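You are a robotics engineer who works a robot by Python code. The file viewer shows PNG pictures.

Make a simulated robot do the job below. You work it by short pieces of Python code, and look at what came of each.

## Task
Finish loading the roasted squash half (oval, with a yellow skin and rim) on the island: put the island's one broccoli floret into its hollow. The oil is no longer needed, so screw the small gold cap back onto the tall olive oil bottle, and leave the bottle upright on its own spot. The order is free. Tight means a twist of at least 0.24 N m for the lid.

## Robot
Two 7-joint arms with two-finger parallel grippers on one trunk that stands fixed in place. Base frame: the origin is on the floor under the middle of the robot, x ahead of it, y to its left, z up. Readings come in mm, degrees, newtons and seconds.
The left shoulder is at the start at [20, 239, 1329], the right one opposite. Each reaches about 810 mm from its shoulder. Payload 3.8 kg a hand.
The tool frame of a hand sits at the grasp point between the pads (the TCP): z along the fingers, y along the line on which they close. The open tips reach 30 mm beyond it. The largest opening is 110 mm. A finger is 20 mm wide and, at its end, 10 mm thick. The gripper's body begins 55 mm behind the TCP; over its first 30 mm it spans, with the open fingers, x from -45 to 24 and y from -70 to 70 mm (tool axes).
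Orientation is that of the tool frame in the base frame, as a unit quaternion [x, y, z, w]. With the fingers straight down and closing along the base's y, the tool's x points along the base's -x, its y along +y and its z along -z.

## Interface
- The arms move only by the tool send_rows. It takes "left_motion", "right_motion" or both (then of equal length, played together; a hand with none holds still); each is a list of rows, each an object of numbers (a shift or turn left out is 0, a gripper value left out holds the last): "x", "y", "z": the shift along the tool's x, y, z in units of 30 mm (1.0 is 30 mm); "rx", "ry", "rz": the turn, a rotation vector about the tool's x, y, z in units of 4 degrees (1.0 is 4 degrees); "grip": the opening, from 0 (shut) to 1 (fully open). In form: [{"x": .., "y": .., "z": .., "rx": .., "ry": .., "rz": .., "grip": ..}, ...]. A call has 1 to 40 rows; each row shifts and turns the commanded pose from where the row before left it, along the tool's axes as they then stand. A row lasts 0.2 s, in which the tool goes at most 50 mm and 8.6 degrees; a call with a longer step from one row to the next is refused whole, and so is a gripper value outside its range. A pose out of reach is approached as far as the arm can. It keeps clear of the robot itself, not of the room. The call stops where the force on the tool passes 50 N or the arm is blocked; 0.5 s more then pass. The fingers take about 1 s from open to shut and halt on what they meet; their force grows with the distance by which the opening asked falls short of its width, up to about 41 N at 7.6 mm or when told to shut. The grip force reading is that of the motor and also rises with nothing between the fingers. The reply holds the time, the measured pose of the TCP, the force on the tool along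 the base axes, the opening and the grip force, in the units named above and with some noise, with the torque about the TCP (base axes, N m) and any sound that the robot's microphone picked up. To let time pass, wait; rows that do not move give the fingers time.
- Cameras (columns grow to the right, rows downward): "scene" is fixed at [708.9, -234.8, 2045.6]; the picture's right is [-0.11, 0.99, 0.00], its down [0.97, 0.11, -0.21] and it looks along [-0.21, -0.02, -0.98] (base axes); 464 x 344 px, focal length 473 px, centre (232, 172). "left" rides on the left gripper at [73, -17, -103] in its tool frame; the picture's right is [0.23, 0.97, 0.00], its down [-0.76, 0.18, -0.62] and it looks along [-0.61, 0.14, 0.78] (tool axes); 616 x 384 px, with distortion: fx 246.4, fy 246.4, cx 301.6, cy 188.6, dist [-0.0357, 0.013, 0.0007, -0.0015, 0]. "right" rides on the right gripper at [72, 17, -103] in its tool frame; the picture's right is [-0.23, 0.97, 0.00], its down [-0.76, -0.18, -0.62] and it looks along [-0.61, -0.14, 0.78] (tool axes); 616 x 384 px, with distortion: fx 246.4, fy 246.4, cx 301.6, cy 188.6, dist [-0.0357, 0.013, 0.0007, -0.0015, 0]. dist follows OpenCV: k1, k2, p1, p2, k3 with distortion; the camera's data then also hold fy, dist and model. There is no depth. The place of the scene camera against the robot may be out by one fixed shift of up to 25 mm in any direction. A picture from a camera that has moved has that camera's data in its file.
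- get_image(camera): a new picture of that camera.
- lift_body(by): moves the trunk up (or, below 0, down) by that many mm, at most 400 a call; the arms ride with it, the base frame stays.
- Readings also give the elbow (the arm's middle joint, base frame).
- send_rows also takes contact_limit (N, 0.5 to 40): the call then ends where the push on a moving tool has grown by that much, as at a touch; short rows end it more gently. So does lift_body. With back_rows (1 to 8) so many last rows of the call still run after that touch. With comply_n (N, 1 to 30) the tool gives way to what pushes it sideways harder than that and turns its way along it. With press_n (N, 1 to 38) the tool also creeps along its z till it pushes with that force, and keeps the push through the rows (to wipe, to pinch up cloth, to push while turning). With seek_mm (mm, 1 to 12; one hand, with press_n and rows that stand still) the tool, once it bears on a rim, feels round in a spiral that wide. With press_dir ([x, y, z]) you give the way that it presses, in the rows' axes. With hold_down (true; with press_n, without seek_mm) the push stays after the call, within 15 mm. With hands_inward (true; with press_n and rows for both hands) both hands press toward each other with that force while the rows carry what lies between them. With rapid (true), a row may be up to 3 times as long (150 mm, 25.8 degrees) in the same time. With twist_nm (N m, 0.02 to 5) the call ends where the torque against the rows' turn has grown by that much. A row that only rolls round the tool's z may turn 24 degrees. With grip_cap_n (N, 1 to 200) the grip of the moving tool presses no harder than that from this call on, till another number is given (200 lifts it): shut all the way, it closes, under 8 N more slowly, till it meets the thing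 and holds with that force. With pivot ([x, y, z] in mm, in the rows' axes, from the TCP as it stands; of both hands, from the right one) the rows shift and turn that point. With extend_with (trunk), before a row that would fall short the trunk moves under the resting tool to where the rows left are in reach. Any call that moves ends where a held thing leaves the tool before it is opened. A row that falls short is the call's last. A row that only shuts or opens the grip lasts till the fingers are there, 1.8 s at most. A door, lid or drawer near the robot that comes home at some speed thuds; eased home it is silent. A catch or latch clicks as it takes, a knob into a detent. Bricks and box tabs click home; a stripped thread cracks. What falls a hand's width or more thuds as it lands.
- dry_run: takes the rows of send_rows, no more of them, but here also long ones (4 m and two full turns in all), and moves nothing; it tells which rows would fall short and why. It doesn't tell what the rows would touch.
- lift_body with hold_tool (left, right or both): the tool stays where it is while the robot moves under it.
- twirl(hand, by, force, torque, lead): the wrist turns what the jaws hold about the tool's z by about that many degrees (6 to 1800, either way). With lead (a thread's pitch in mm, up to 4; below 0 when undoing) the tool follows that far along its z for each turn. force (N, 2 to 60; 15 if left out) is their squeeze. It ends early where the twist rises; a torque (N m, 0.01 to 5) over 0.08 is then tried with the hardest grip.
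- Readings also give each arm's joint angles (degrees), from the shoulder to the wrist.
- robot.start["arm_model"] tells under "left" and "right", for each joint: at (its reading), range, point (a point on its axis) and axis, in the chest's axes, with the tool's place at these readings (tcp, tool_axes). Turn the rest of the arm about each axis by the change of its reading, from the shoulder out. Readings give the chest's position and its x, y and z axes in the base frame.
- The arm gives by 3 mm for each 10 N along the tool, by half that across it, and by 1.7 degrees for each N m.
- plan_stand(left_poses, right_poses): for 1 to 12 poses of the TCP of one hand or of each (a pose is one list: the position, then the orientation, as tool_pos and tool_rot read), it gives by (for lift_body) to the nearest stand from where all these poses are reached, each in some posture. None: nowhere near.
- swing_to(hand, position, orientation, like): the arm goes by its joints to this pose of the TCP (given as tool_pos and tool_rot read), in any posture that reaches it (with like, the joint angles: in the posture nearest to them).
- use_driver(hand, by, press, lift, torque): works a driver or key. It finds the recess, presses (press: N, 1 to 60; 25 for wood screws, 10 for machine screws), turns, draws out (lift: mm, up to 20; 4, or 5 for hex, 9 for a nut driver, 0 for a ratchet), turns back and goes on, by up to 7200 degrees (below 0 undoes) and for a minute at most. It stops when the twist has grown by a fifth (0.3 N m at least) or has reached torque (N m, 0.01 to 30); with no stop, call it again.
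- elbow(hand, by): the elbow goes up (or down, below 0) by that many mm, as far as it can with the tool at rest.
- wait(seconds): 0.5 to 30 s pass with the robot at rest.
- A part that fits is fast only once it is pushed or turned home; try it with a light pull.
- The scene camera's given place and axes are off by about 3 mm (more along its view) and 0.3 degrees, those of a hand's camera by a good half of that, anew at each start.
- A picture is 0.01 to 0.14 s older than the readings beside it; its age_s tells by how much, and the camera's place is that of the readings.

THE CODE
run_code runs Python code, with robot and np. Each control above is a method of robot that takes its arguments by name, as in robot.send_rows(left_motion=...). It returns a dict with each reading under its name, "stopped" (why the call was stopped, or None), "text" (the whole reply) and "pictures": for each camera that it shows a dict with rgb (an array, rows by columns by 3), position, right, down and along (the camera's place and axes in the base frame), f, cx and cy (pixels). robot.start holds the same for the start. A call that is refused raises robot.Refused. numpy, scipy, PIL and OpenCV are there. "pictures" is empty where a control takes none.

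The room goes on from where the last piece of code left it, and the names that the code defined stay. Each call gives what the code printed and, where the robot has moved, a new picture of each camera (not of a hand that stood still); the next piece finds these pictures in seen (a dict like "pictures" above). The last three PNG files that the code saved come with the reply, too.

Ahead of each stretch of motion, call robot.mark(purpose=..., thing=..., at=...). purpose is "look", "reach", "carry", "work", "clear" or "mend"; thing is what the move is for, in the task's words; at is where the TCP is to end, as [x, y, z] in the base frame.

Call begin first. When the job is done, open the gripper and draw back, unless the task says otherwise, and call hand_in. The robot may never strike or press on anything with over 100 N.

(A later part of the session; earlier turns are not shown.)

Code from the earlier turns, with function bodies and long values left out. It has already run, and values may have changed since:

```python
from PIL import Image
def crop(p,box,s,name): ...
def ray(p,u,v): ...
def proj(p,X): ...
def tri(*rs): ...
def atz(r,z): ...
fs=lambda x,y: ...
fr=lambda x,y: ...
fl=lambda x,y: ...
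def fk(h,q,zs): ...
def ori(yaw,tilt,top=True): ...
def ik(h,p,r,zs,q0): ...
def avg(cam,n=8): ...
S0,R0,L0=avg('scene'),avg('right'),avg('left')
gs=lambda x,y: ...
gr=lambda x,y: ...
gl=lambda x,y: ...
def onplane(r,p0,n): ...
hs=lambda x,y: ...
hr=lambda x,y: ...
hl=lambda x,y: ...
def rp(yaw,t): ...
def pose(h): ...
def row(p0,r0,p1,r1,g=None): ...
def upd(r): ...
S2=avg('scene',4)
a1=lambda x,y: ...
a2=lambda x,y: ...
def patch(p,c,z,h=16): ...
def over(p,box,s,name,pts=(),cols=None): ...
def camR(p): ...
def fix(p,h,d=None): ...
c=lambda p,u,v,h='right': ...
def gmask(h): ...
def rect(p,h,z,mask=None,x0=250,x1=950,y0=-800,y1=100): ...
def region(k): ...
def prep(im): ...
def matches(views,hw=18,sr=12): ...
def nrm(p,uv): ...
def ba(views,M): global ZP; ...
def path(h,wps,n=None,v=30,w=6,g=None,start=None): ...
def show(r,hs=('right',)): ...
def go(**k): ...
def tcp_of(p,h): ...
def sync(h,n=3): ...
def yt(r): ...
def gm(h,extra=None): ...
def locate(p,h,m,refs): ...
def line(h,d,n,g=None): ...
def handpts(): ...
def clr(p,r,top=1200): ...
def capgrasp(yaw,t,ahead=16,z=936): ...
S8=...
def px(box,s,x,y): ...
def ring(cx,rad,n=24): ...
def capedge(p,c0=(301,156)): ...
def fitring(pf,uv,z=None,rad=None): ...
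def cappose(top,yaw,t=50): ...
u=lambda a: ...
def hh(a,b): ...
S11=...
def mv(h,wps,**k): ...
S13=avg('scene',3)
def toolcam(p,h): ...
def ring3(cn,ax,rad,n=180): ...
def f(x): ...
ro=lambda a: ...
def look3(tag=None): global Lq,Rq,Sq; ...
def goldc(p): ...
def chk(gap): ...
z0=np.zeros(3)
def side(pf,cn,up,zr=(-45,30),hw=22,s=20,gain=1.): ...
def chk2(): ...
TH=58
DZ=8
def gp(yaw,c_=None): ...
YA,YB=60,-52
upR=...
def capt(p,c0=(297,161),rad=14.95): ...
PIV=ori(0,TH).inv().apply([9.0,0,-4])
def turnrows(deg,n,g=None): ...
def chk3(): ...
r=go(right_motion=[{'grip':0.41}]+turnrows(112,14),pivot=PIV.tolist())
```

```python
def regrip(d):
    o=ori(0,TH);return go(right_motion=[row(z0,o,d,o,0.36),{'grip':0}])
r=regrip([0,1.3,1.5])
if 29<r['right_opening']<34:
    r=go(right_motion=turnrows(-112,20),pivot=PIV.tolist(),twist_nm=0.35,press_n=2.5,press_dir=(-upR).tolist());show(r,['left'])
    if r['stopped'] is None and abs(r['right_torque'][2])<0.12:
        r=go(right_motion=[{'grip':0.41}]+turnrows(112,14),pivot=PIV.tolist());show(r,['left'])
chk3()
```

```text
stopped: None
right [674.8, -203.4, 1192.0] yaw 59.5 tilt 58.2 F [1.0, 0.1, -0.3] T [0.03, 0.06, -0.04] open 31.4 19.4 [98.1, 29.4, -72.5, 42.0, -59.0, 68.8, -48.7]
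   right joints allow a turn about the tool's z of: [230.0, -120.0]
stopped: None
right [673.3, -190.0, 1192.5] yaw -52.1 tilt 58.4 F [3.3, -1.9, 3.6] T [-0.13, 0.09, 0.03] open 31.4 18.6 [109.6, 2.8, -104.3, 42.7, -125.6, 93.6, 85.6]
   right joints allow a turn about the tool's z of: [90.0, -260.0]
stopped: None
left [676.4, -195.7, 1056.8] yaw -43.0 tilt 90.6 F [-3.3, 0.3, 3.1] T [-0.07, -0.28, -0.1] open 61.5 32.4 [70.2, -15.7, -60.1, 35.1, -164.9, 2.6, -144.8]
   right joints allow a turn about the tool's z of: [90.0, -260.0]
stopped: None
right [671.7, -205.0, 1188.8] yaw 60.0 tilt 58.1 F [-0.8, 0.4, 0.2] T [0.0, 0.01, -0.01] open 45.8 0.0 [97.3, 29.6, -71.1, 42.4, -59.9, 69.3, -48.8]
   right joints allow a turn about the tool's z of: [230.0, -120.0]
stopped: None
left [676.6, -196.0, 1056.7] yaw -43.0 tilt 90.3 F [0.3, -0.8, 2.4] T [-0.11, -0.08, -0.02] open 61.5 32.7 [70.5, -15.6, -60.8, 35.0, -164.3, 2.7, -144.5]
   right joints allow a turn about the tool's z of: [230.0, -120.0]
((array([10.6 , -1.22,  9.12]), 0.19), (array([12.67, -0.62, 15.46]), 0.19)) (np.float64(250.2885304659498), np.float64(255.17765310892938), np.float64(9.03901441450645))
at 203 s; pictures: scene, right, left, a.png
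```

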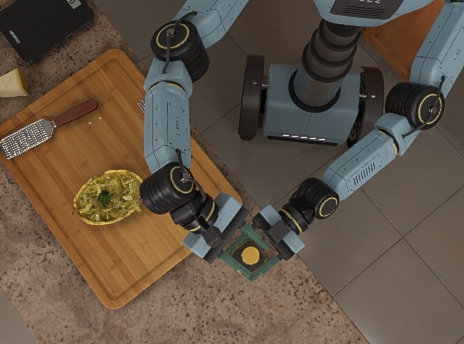

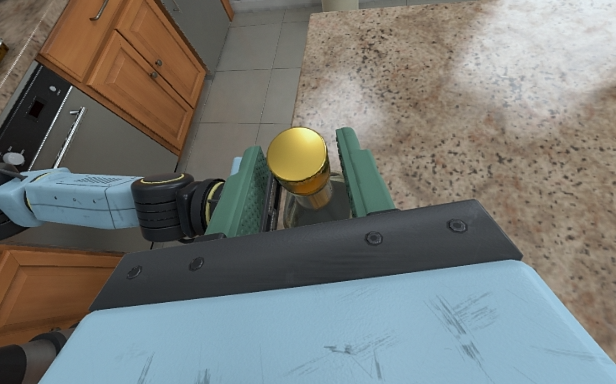

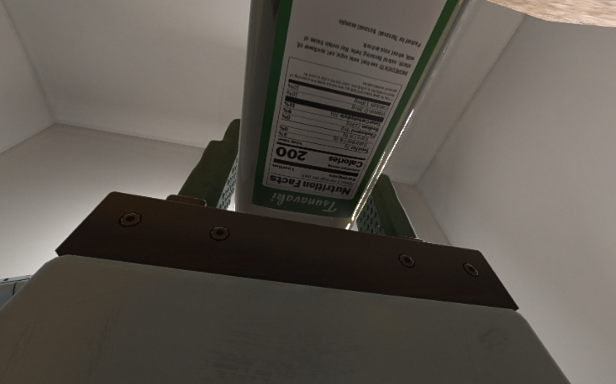

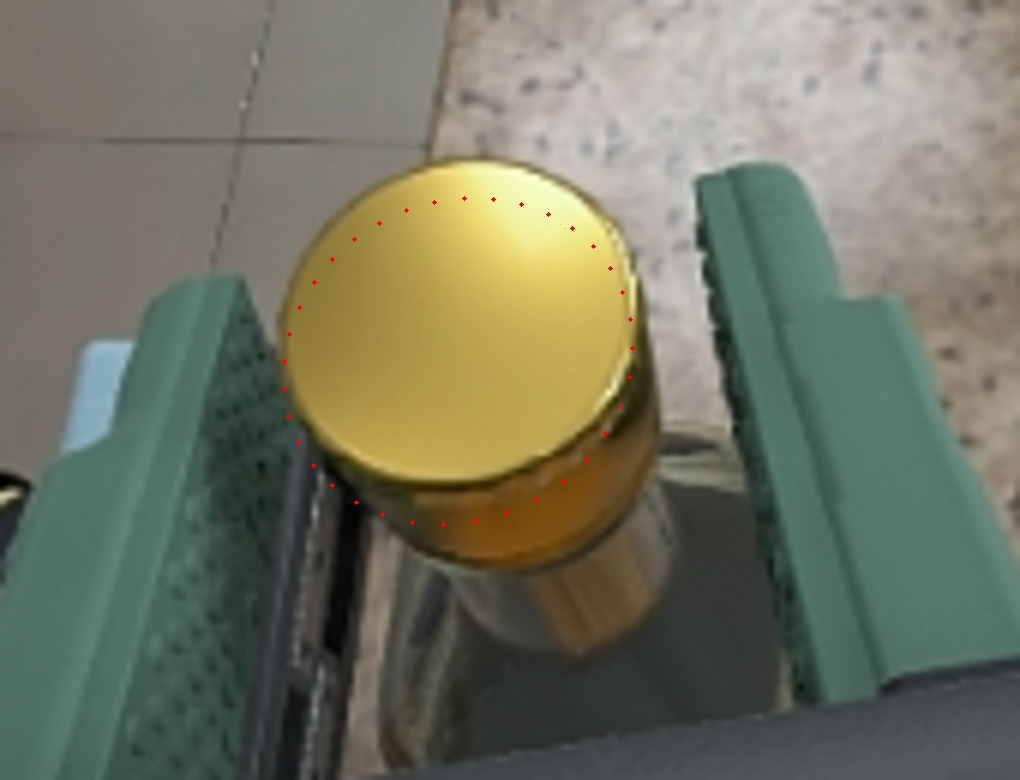

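```python
o=ori(0,TH)
r=go(right_motion=[row(z0,o,[1.4,-0.9,4],o),{'grip':0}])
if 29<r['right_opening']<34:
    r=go(right_motion=turnrows(-112,32),pivot=PIV.tolist(),twist_nm=0.35,press_n=2,press_dir=(-upR).tolist());show(r,['left'])
chk3()
```

```text
stopped: None
right [675.6, -204.4, 1193.6] yaw 59.7 tilt 58.2 F [-1.6, -0.6, 1.8] T [-0.01, 0.06, 0.02] open 31.9 19.6 [97.9, 28.6, -71.1, 40.6, -60.0, 69.9, -49.0]
   right joints allow a turn about the tool's z of: [230.0, -120.0]
stopped: stopped in row 20 (right hand): the torque grew by the amount asked; the commanded pose is now the measured one
right [670.9, -196.8, 1193.9] yaw -6.8 tilt 58.3 F [0.8, 0.5, 0.4] T [-0.02, 0.03, -0.16] open 31.5 18.6 [110.6, 30.8, -96.9, 79.3, -123.5, 65.3, 63.8]
   right joints allow a turn about the tool's z of: [140.0, -240.0]
   stopped in row 20 (right hand): the torque grew by the amount asked; the commanded pose is now the measured one
stopped: stopped in row 20 (right hand): the torque grew by the amount asked; the commanded pose is now the measured one
left [675.9, -195.6, 1056.8] yaw -43.4 tilt 90.6 F [0.3, -2.3, 0.6] T [-0.18, -0.2, 0.18] open 61.5 32.8 [70.4, -15.3, -61.1, 35.5, -164.2, 2.5, -144.5]
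   right joints allow a turn about the tool's z of: [140.0, -240.0]
   stopped in row 20 (right hand): the torque grew by the amount asked; the commanded pose is now the measured one
((array([ 7.04, -0.19,  6.93]), 0.08), (array([ 7.85,  0.07, 15.17]), 0.08)) (np.float64(250.8032534800906), np.float64(254.57356749757204), np.float64(8.869088965262348))
at 214 s; pictures: scene, right, left, a.png
```

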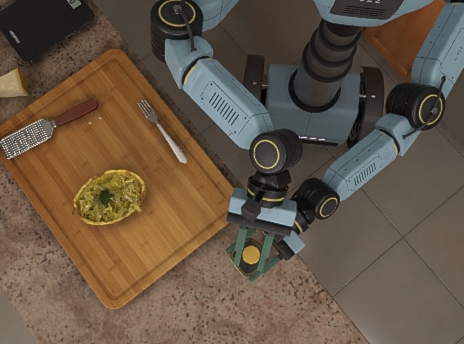

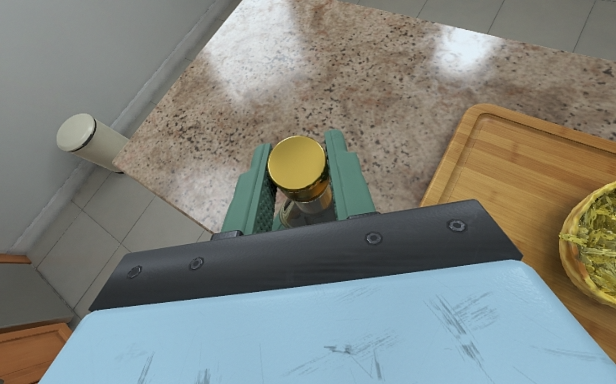

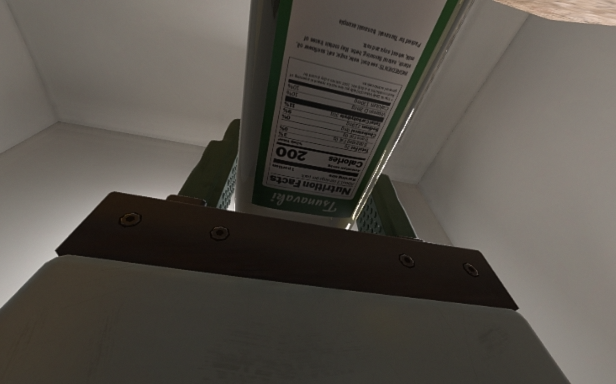

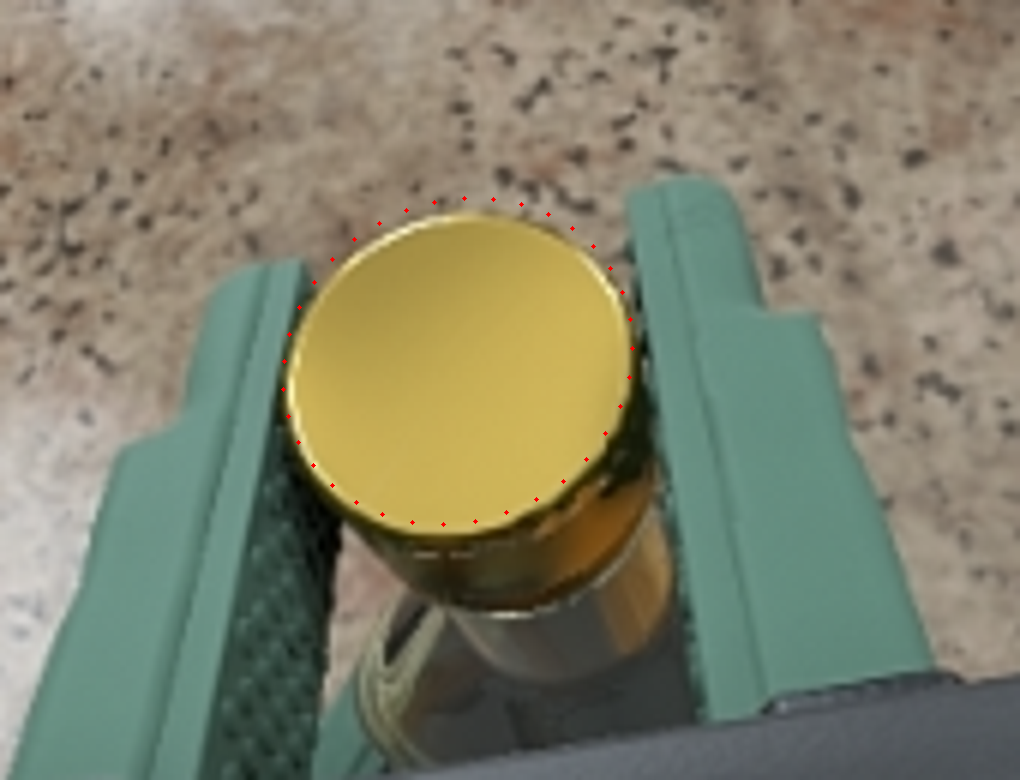

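```python
ims=[np.array(Image.fromarray(p['rgb']).crop((62,158,158,238)).resize((480,400),Image.BICUBIC)) for p in (S0,S2,S8,S11,S13,Sq)]
Image.fromarray(np.vstack([np.hstack(ims[:3]),np.hstack(ims[3:])])).save('a.png')
crop(Rq,(500,160,616,320),6,'b.png')
```

```text
at 214 s; pictures: a.png, b.png
```

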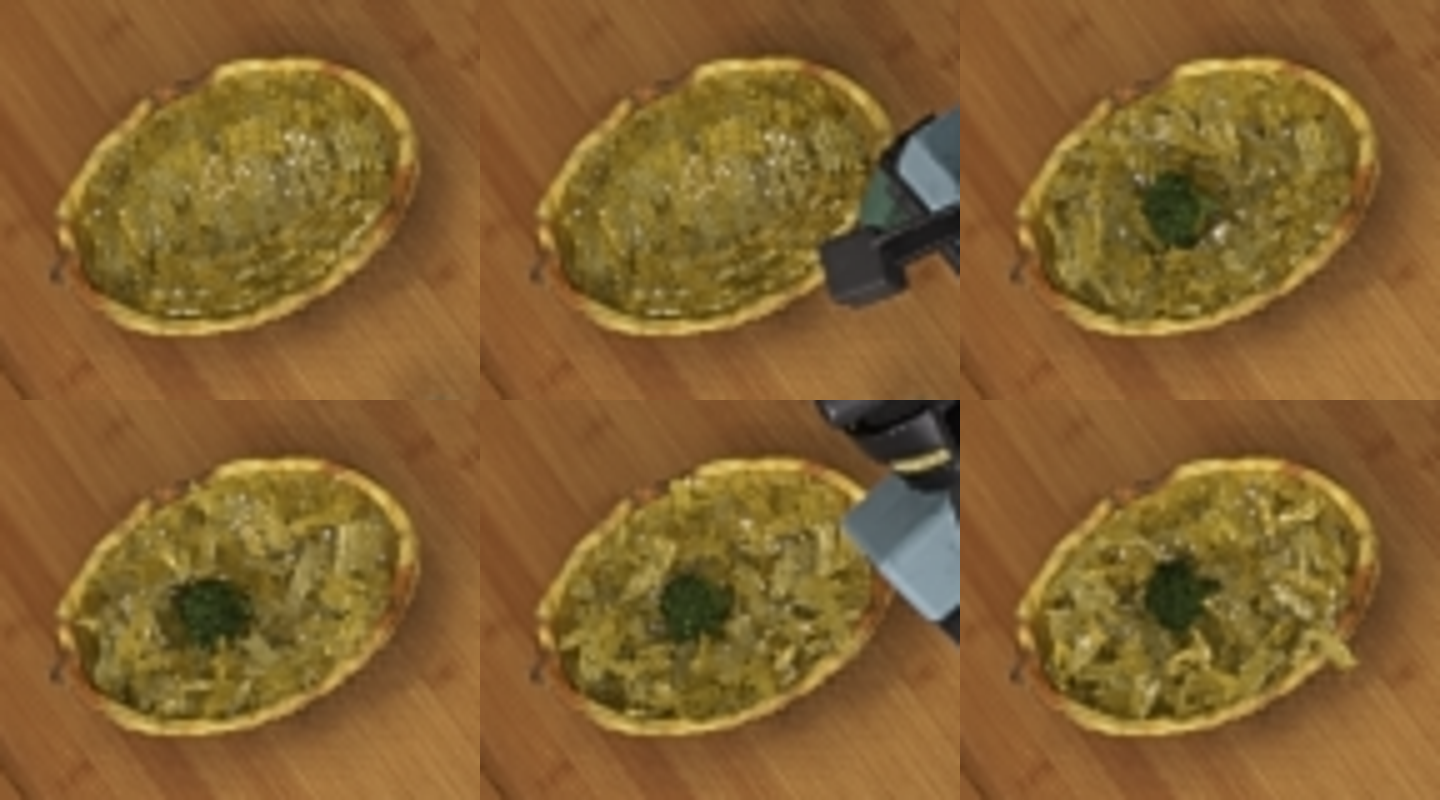

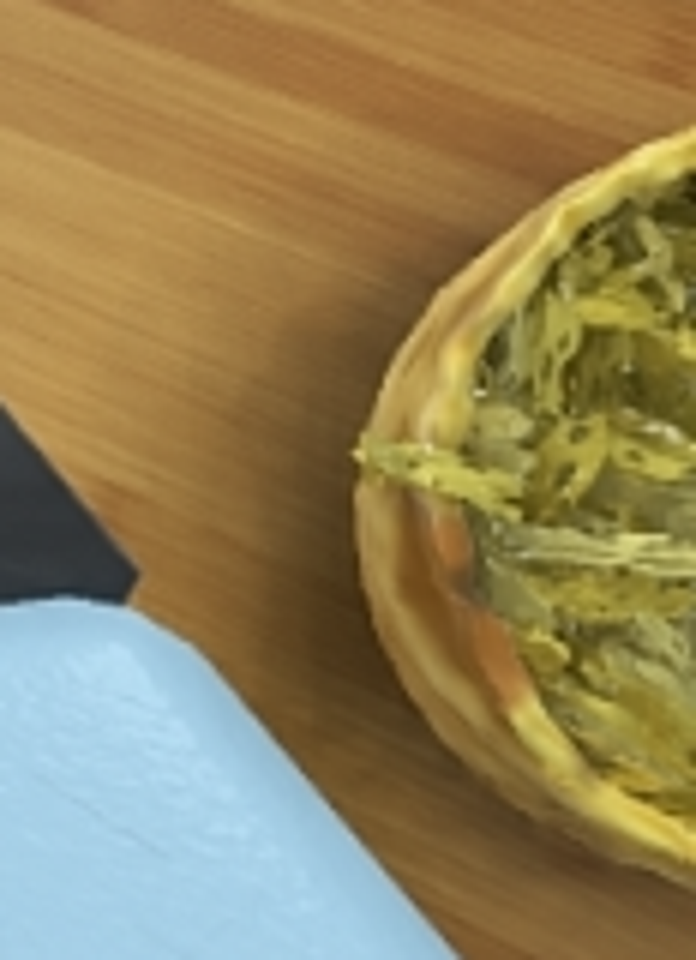

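```python
PIV=ori(0,TH).inv().apply([7.3,0,-4])
def twist(r):
    return r['right_torque'][2]-np.cross(pose('right')[1].apply(PIV),r['right_ft_force'])[2]
ok=False
for k in range(7):
    r=upd(robot.send_rows(right_motion=turnrows(-2.5 if k==0 else -1.5,1),pivot=PIV.tolist()))
    tw=twist(r);print(r['time'],yt(pose('right')[1]),'twist %.2f'%tw,r['right_ft_force'],'left',r['left_torque'],r['right_opening'],r['stopped'],[l for l in r['text'].split('\n') if 'sound' in l.lower() or 'crack' in l.lower()])
    if tw>=0.33: ok=True;break
if ok:
    pr,rr_=pose('right')
    robot.mark(purpose='clear',thing='small gold cap and olive oil bottle',at=(pr-rr_.apply([0,0,130])).round(1).tolist())
    r=go(right_motion=[{'grip':0.6}])
    print(robot.dry_run(left_motion=[{'z':-1.5}]*3,right_motion=[{'z':-1.45}]*3)['text'])
```

```text
218.3 [-7.89 58.16 -0.09] twist 5.17 [-1.2, -0.5, -0.7] left [-0.02, 0.05, -0.38] 31.6 None []
stopped: None
right [672.7, -194.9, 1193.8] yaw -8.7 tilt 58.1 F [-0.3, -0.4, -0.4] T [-0.02, -0.01, 0.06] open 65.6 0.1 [110.8, 29.8, -97.0, 78.5, -124.0, 66.9, 65.2]
   right joints allow a turn about the tool's z of: [130.0, -250.0]
every row is in reach
at 219 s; pictures: scene, right
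```

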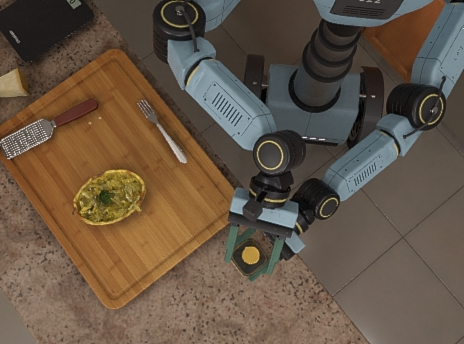

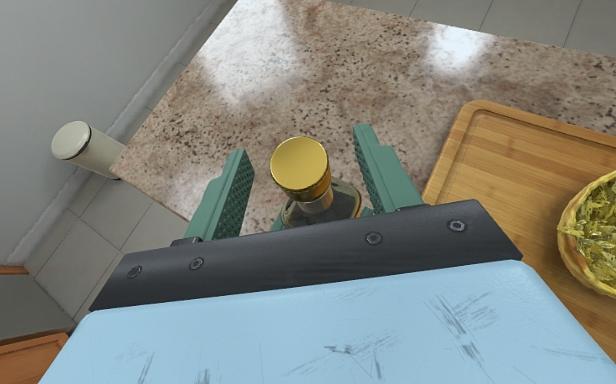

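```python
prof=[.35,.8,1.1,1.1,.8,.35]
r=go(left_motion=[{'grip':1.0}]+[{'z':-a} for a in prof],right_motion=[{}]+[{'z':-a*.97,'grip':1.0} for a in prof])
Sq=avg('scene',1);Rq=avg('right',1);Lq=avg('left',1)
Image.fromarray(np.vstack([np.array(Image.fromarray(p['rgb']).crop((50,160,300,300)).resize((1250,700),Image.BICUBIC)) for p in (S0,Sq)])).save('a.png')
crop(Rq,(240,0,616,240),4,'b.png');crop(Lq,(230,60,400,240),6,'c.png')
```

```text
stopped: None
left [578.4, -102.6, 1055.4] yaw -43.8 tilt 90.5 F [0.1, -0.1, 0.1] T [-0.02, -0.01, 0.02] open 109.5 0.0 [45.6, 4.1, -46.1, 89.9, -163.9, 28.5, -160.4]
right [561.4, -177.5, 1262.7] yaw -8.7 tilt 58.1 F [-0.2, 0.1, -0.5] T [0.02, -0.02, -0.02] open 109.2 0.1 [120.9, 36.3, -92.1, 99.5, -117.8, 83.1, 71.7]
   left joints allow a turn about the tool's z of: [10.0, -70.0]
   right joints allow a turn about the tool's z of: [130.0, -250.0]
at 225 s; pictures: scene, right, left, a.png, b.png, c.png
```

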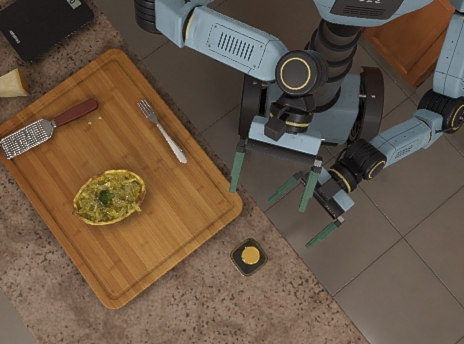

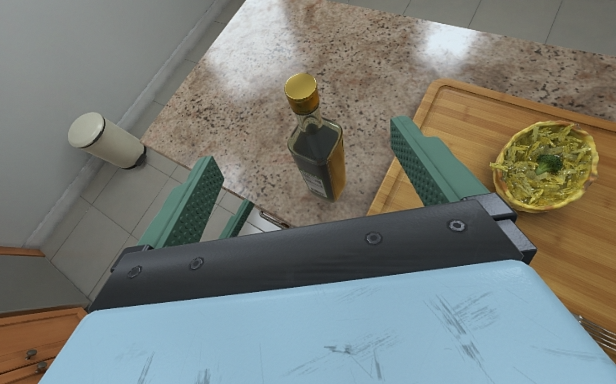

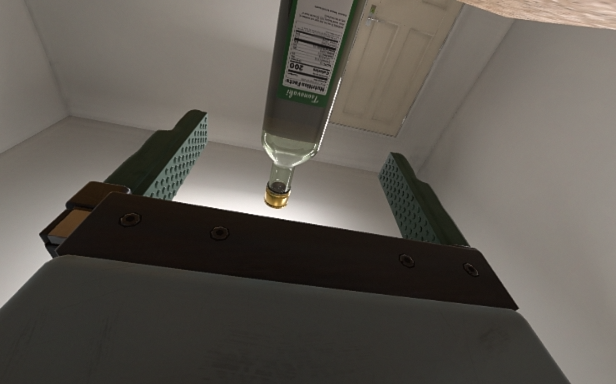

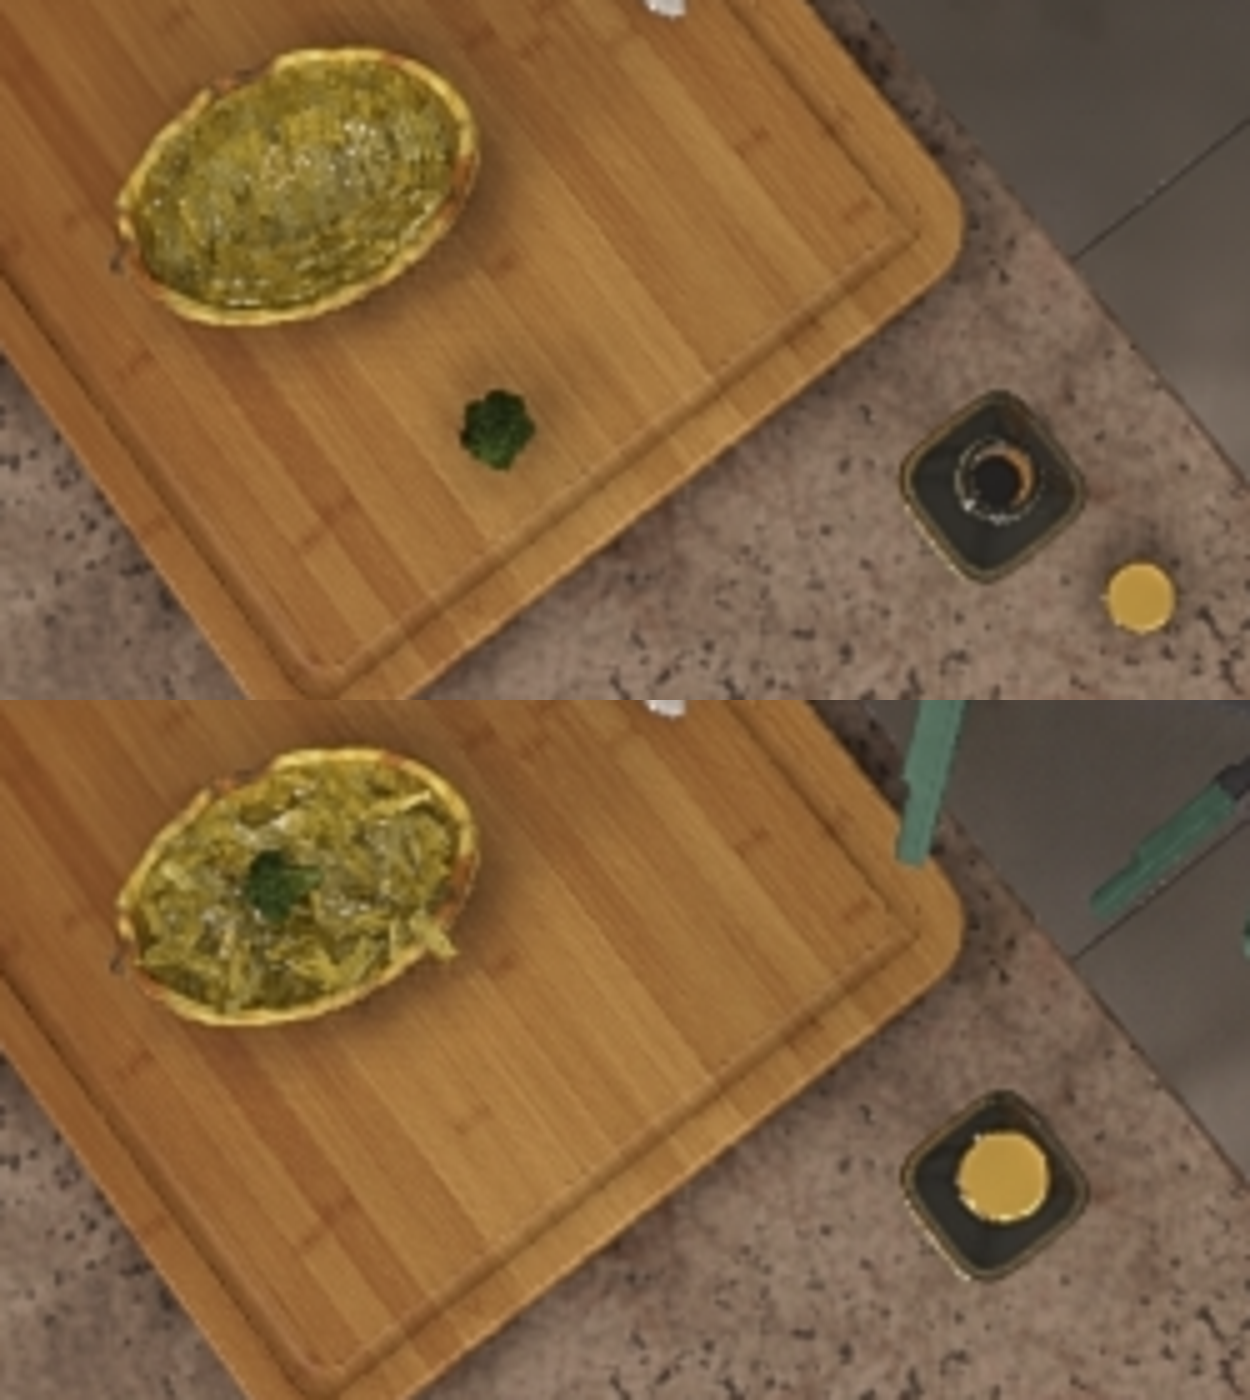

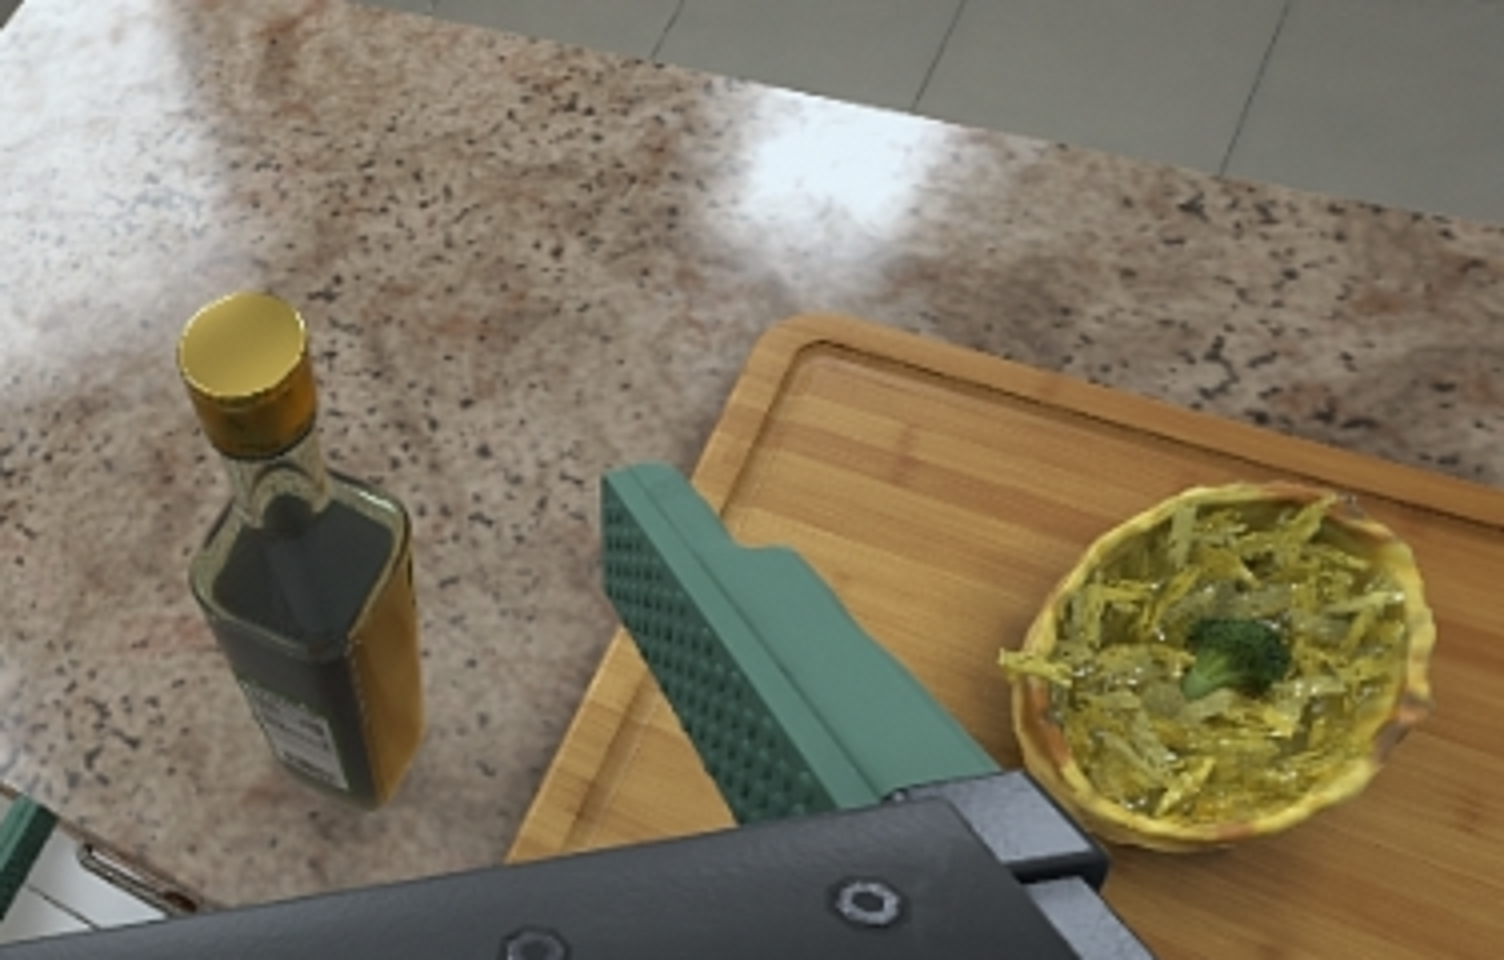

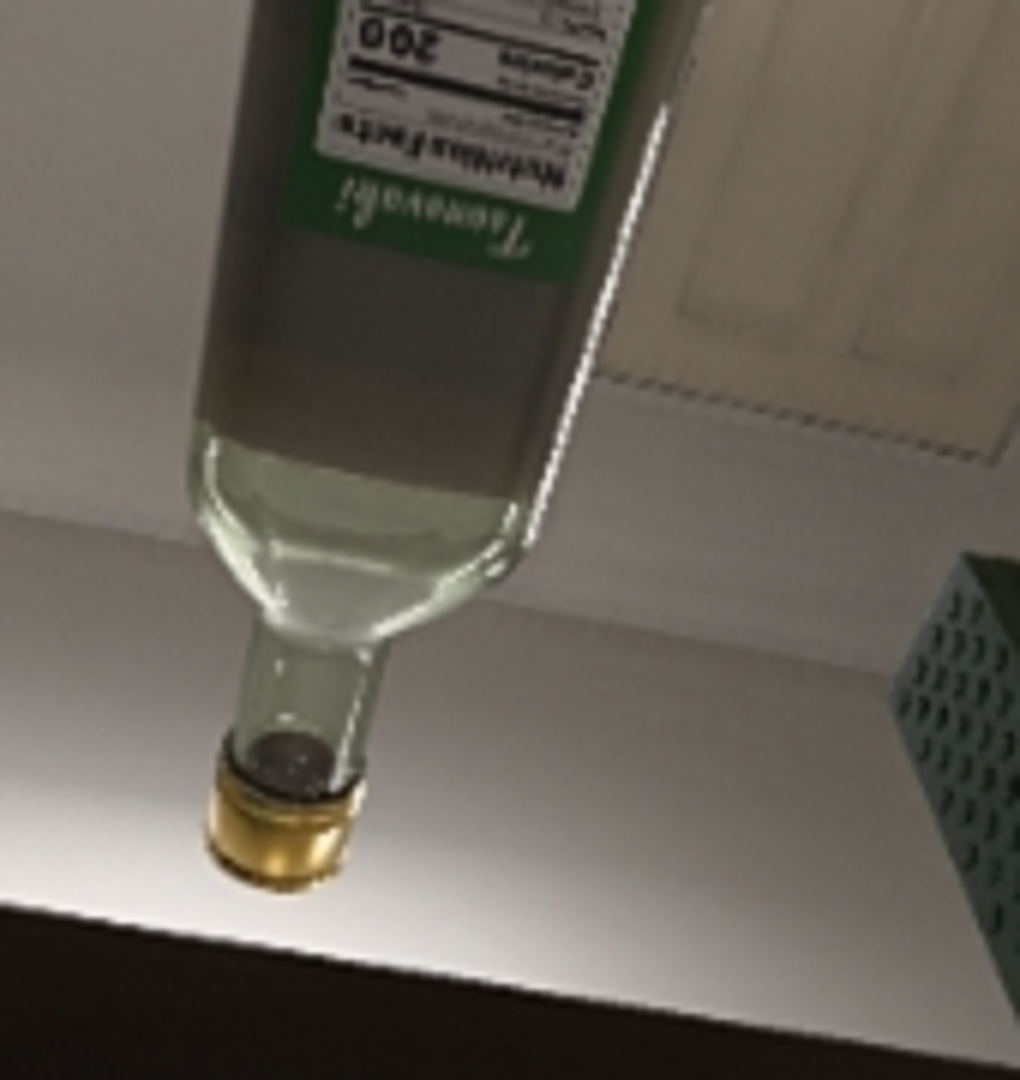

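Request:
hand_in()

```text
Handed in.
```

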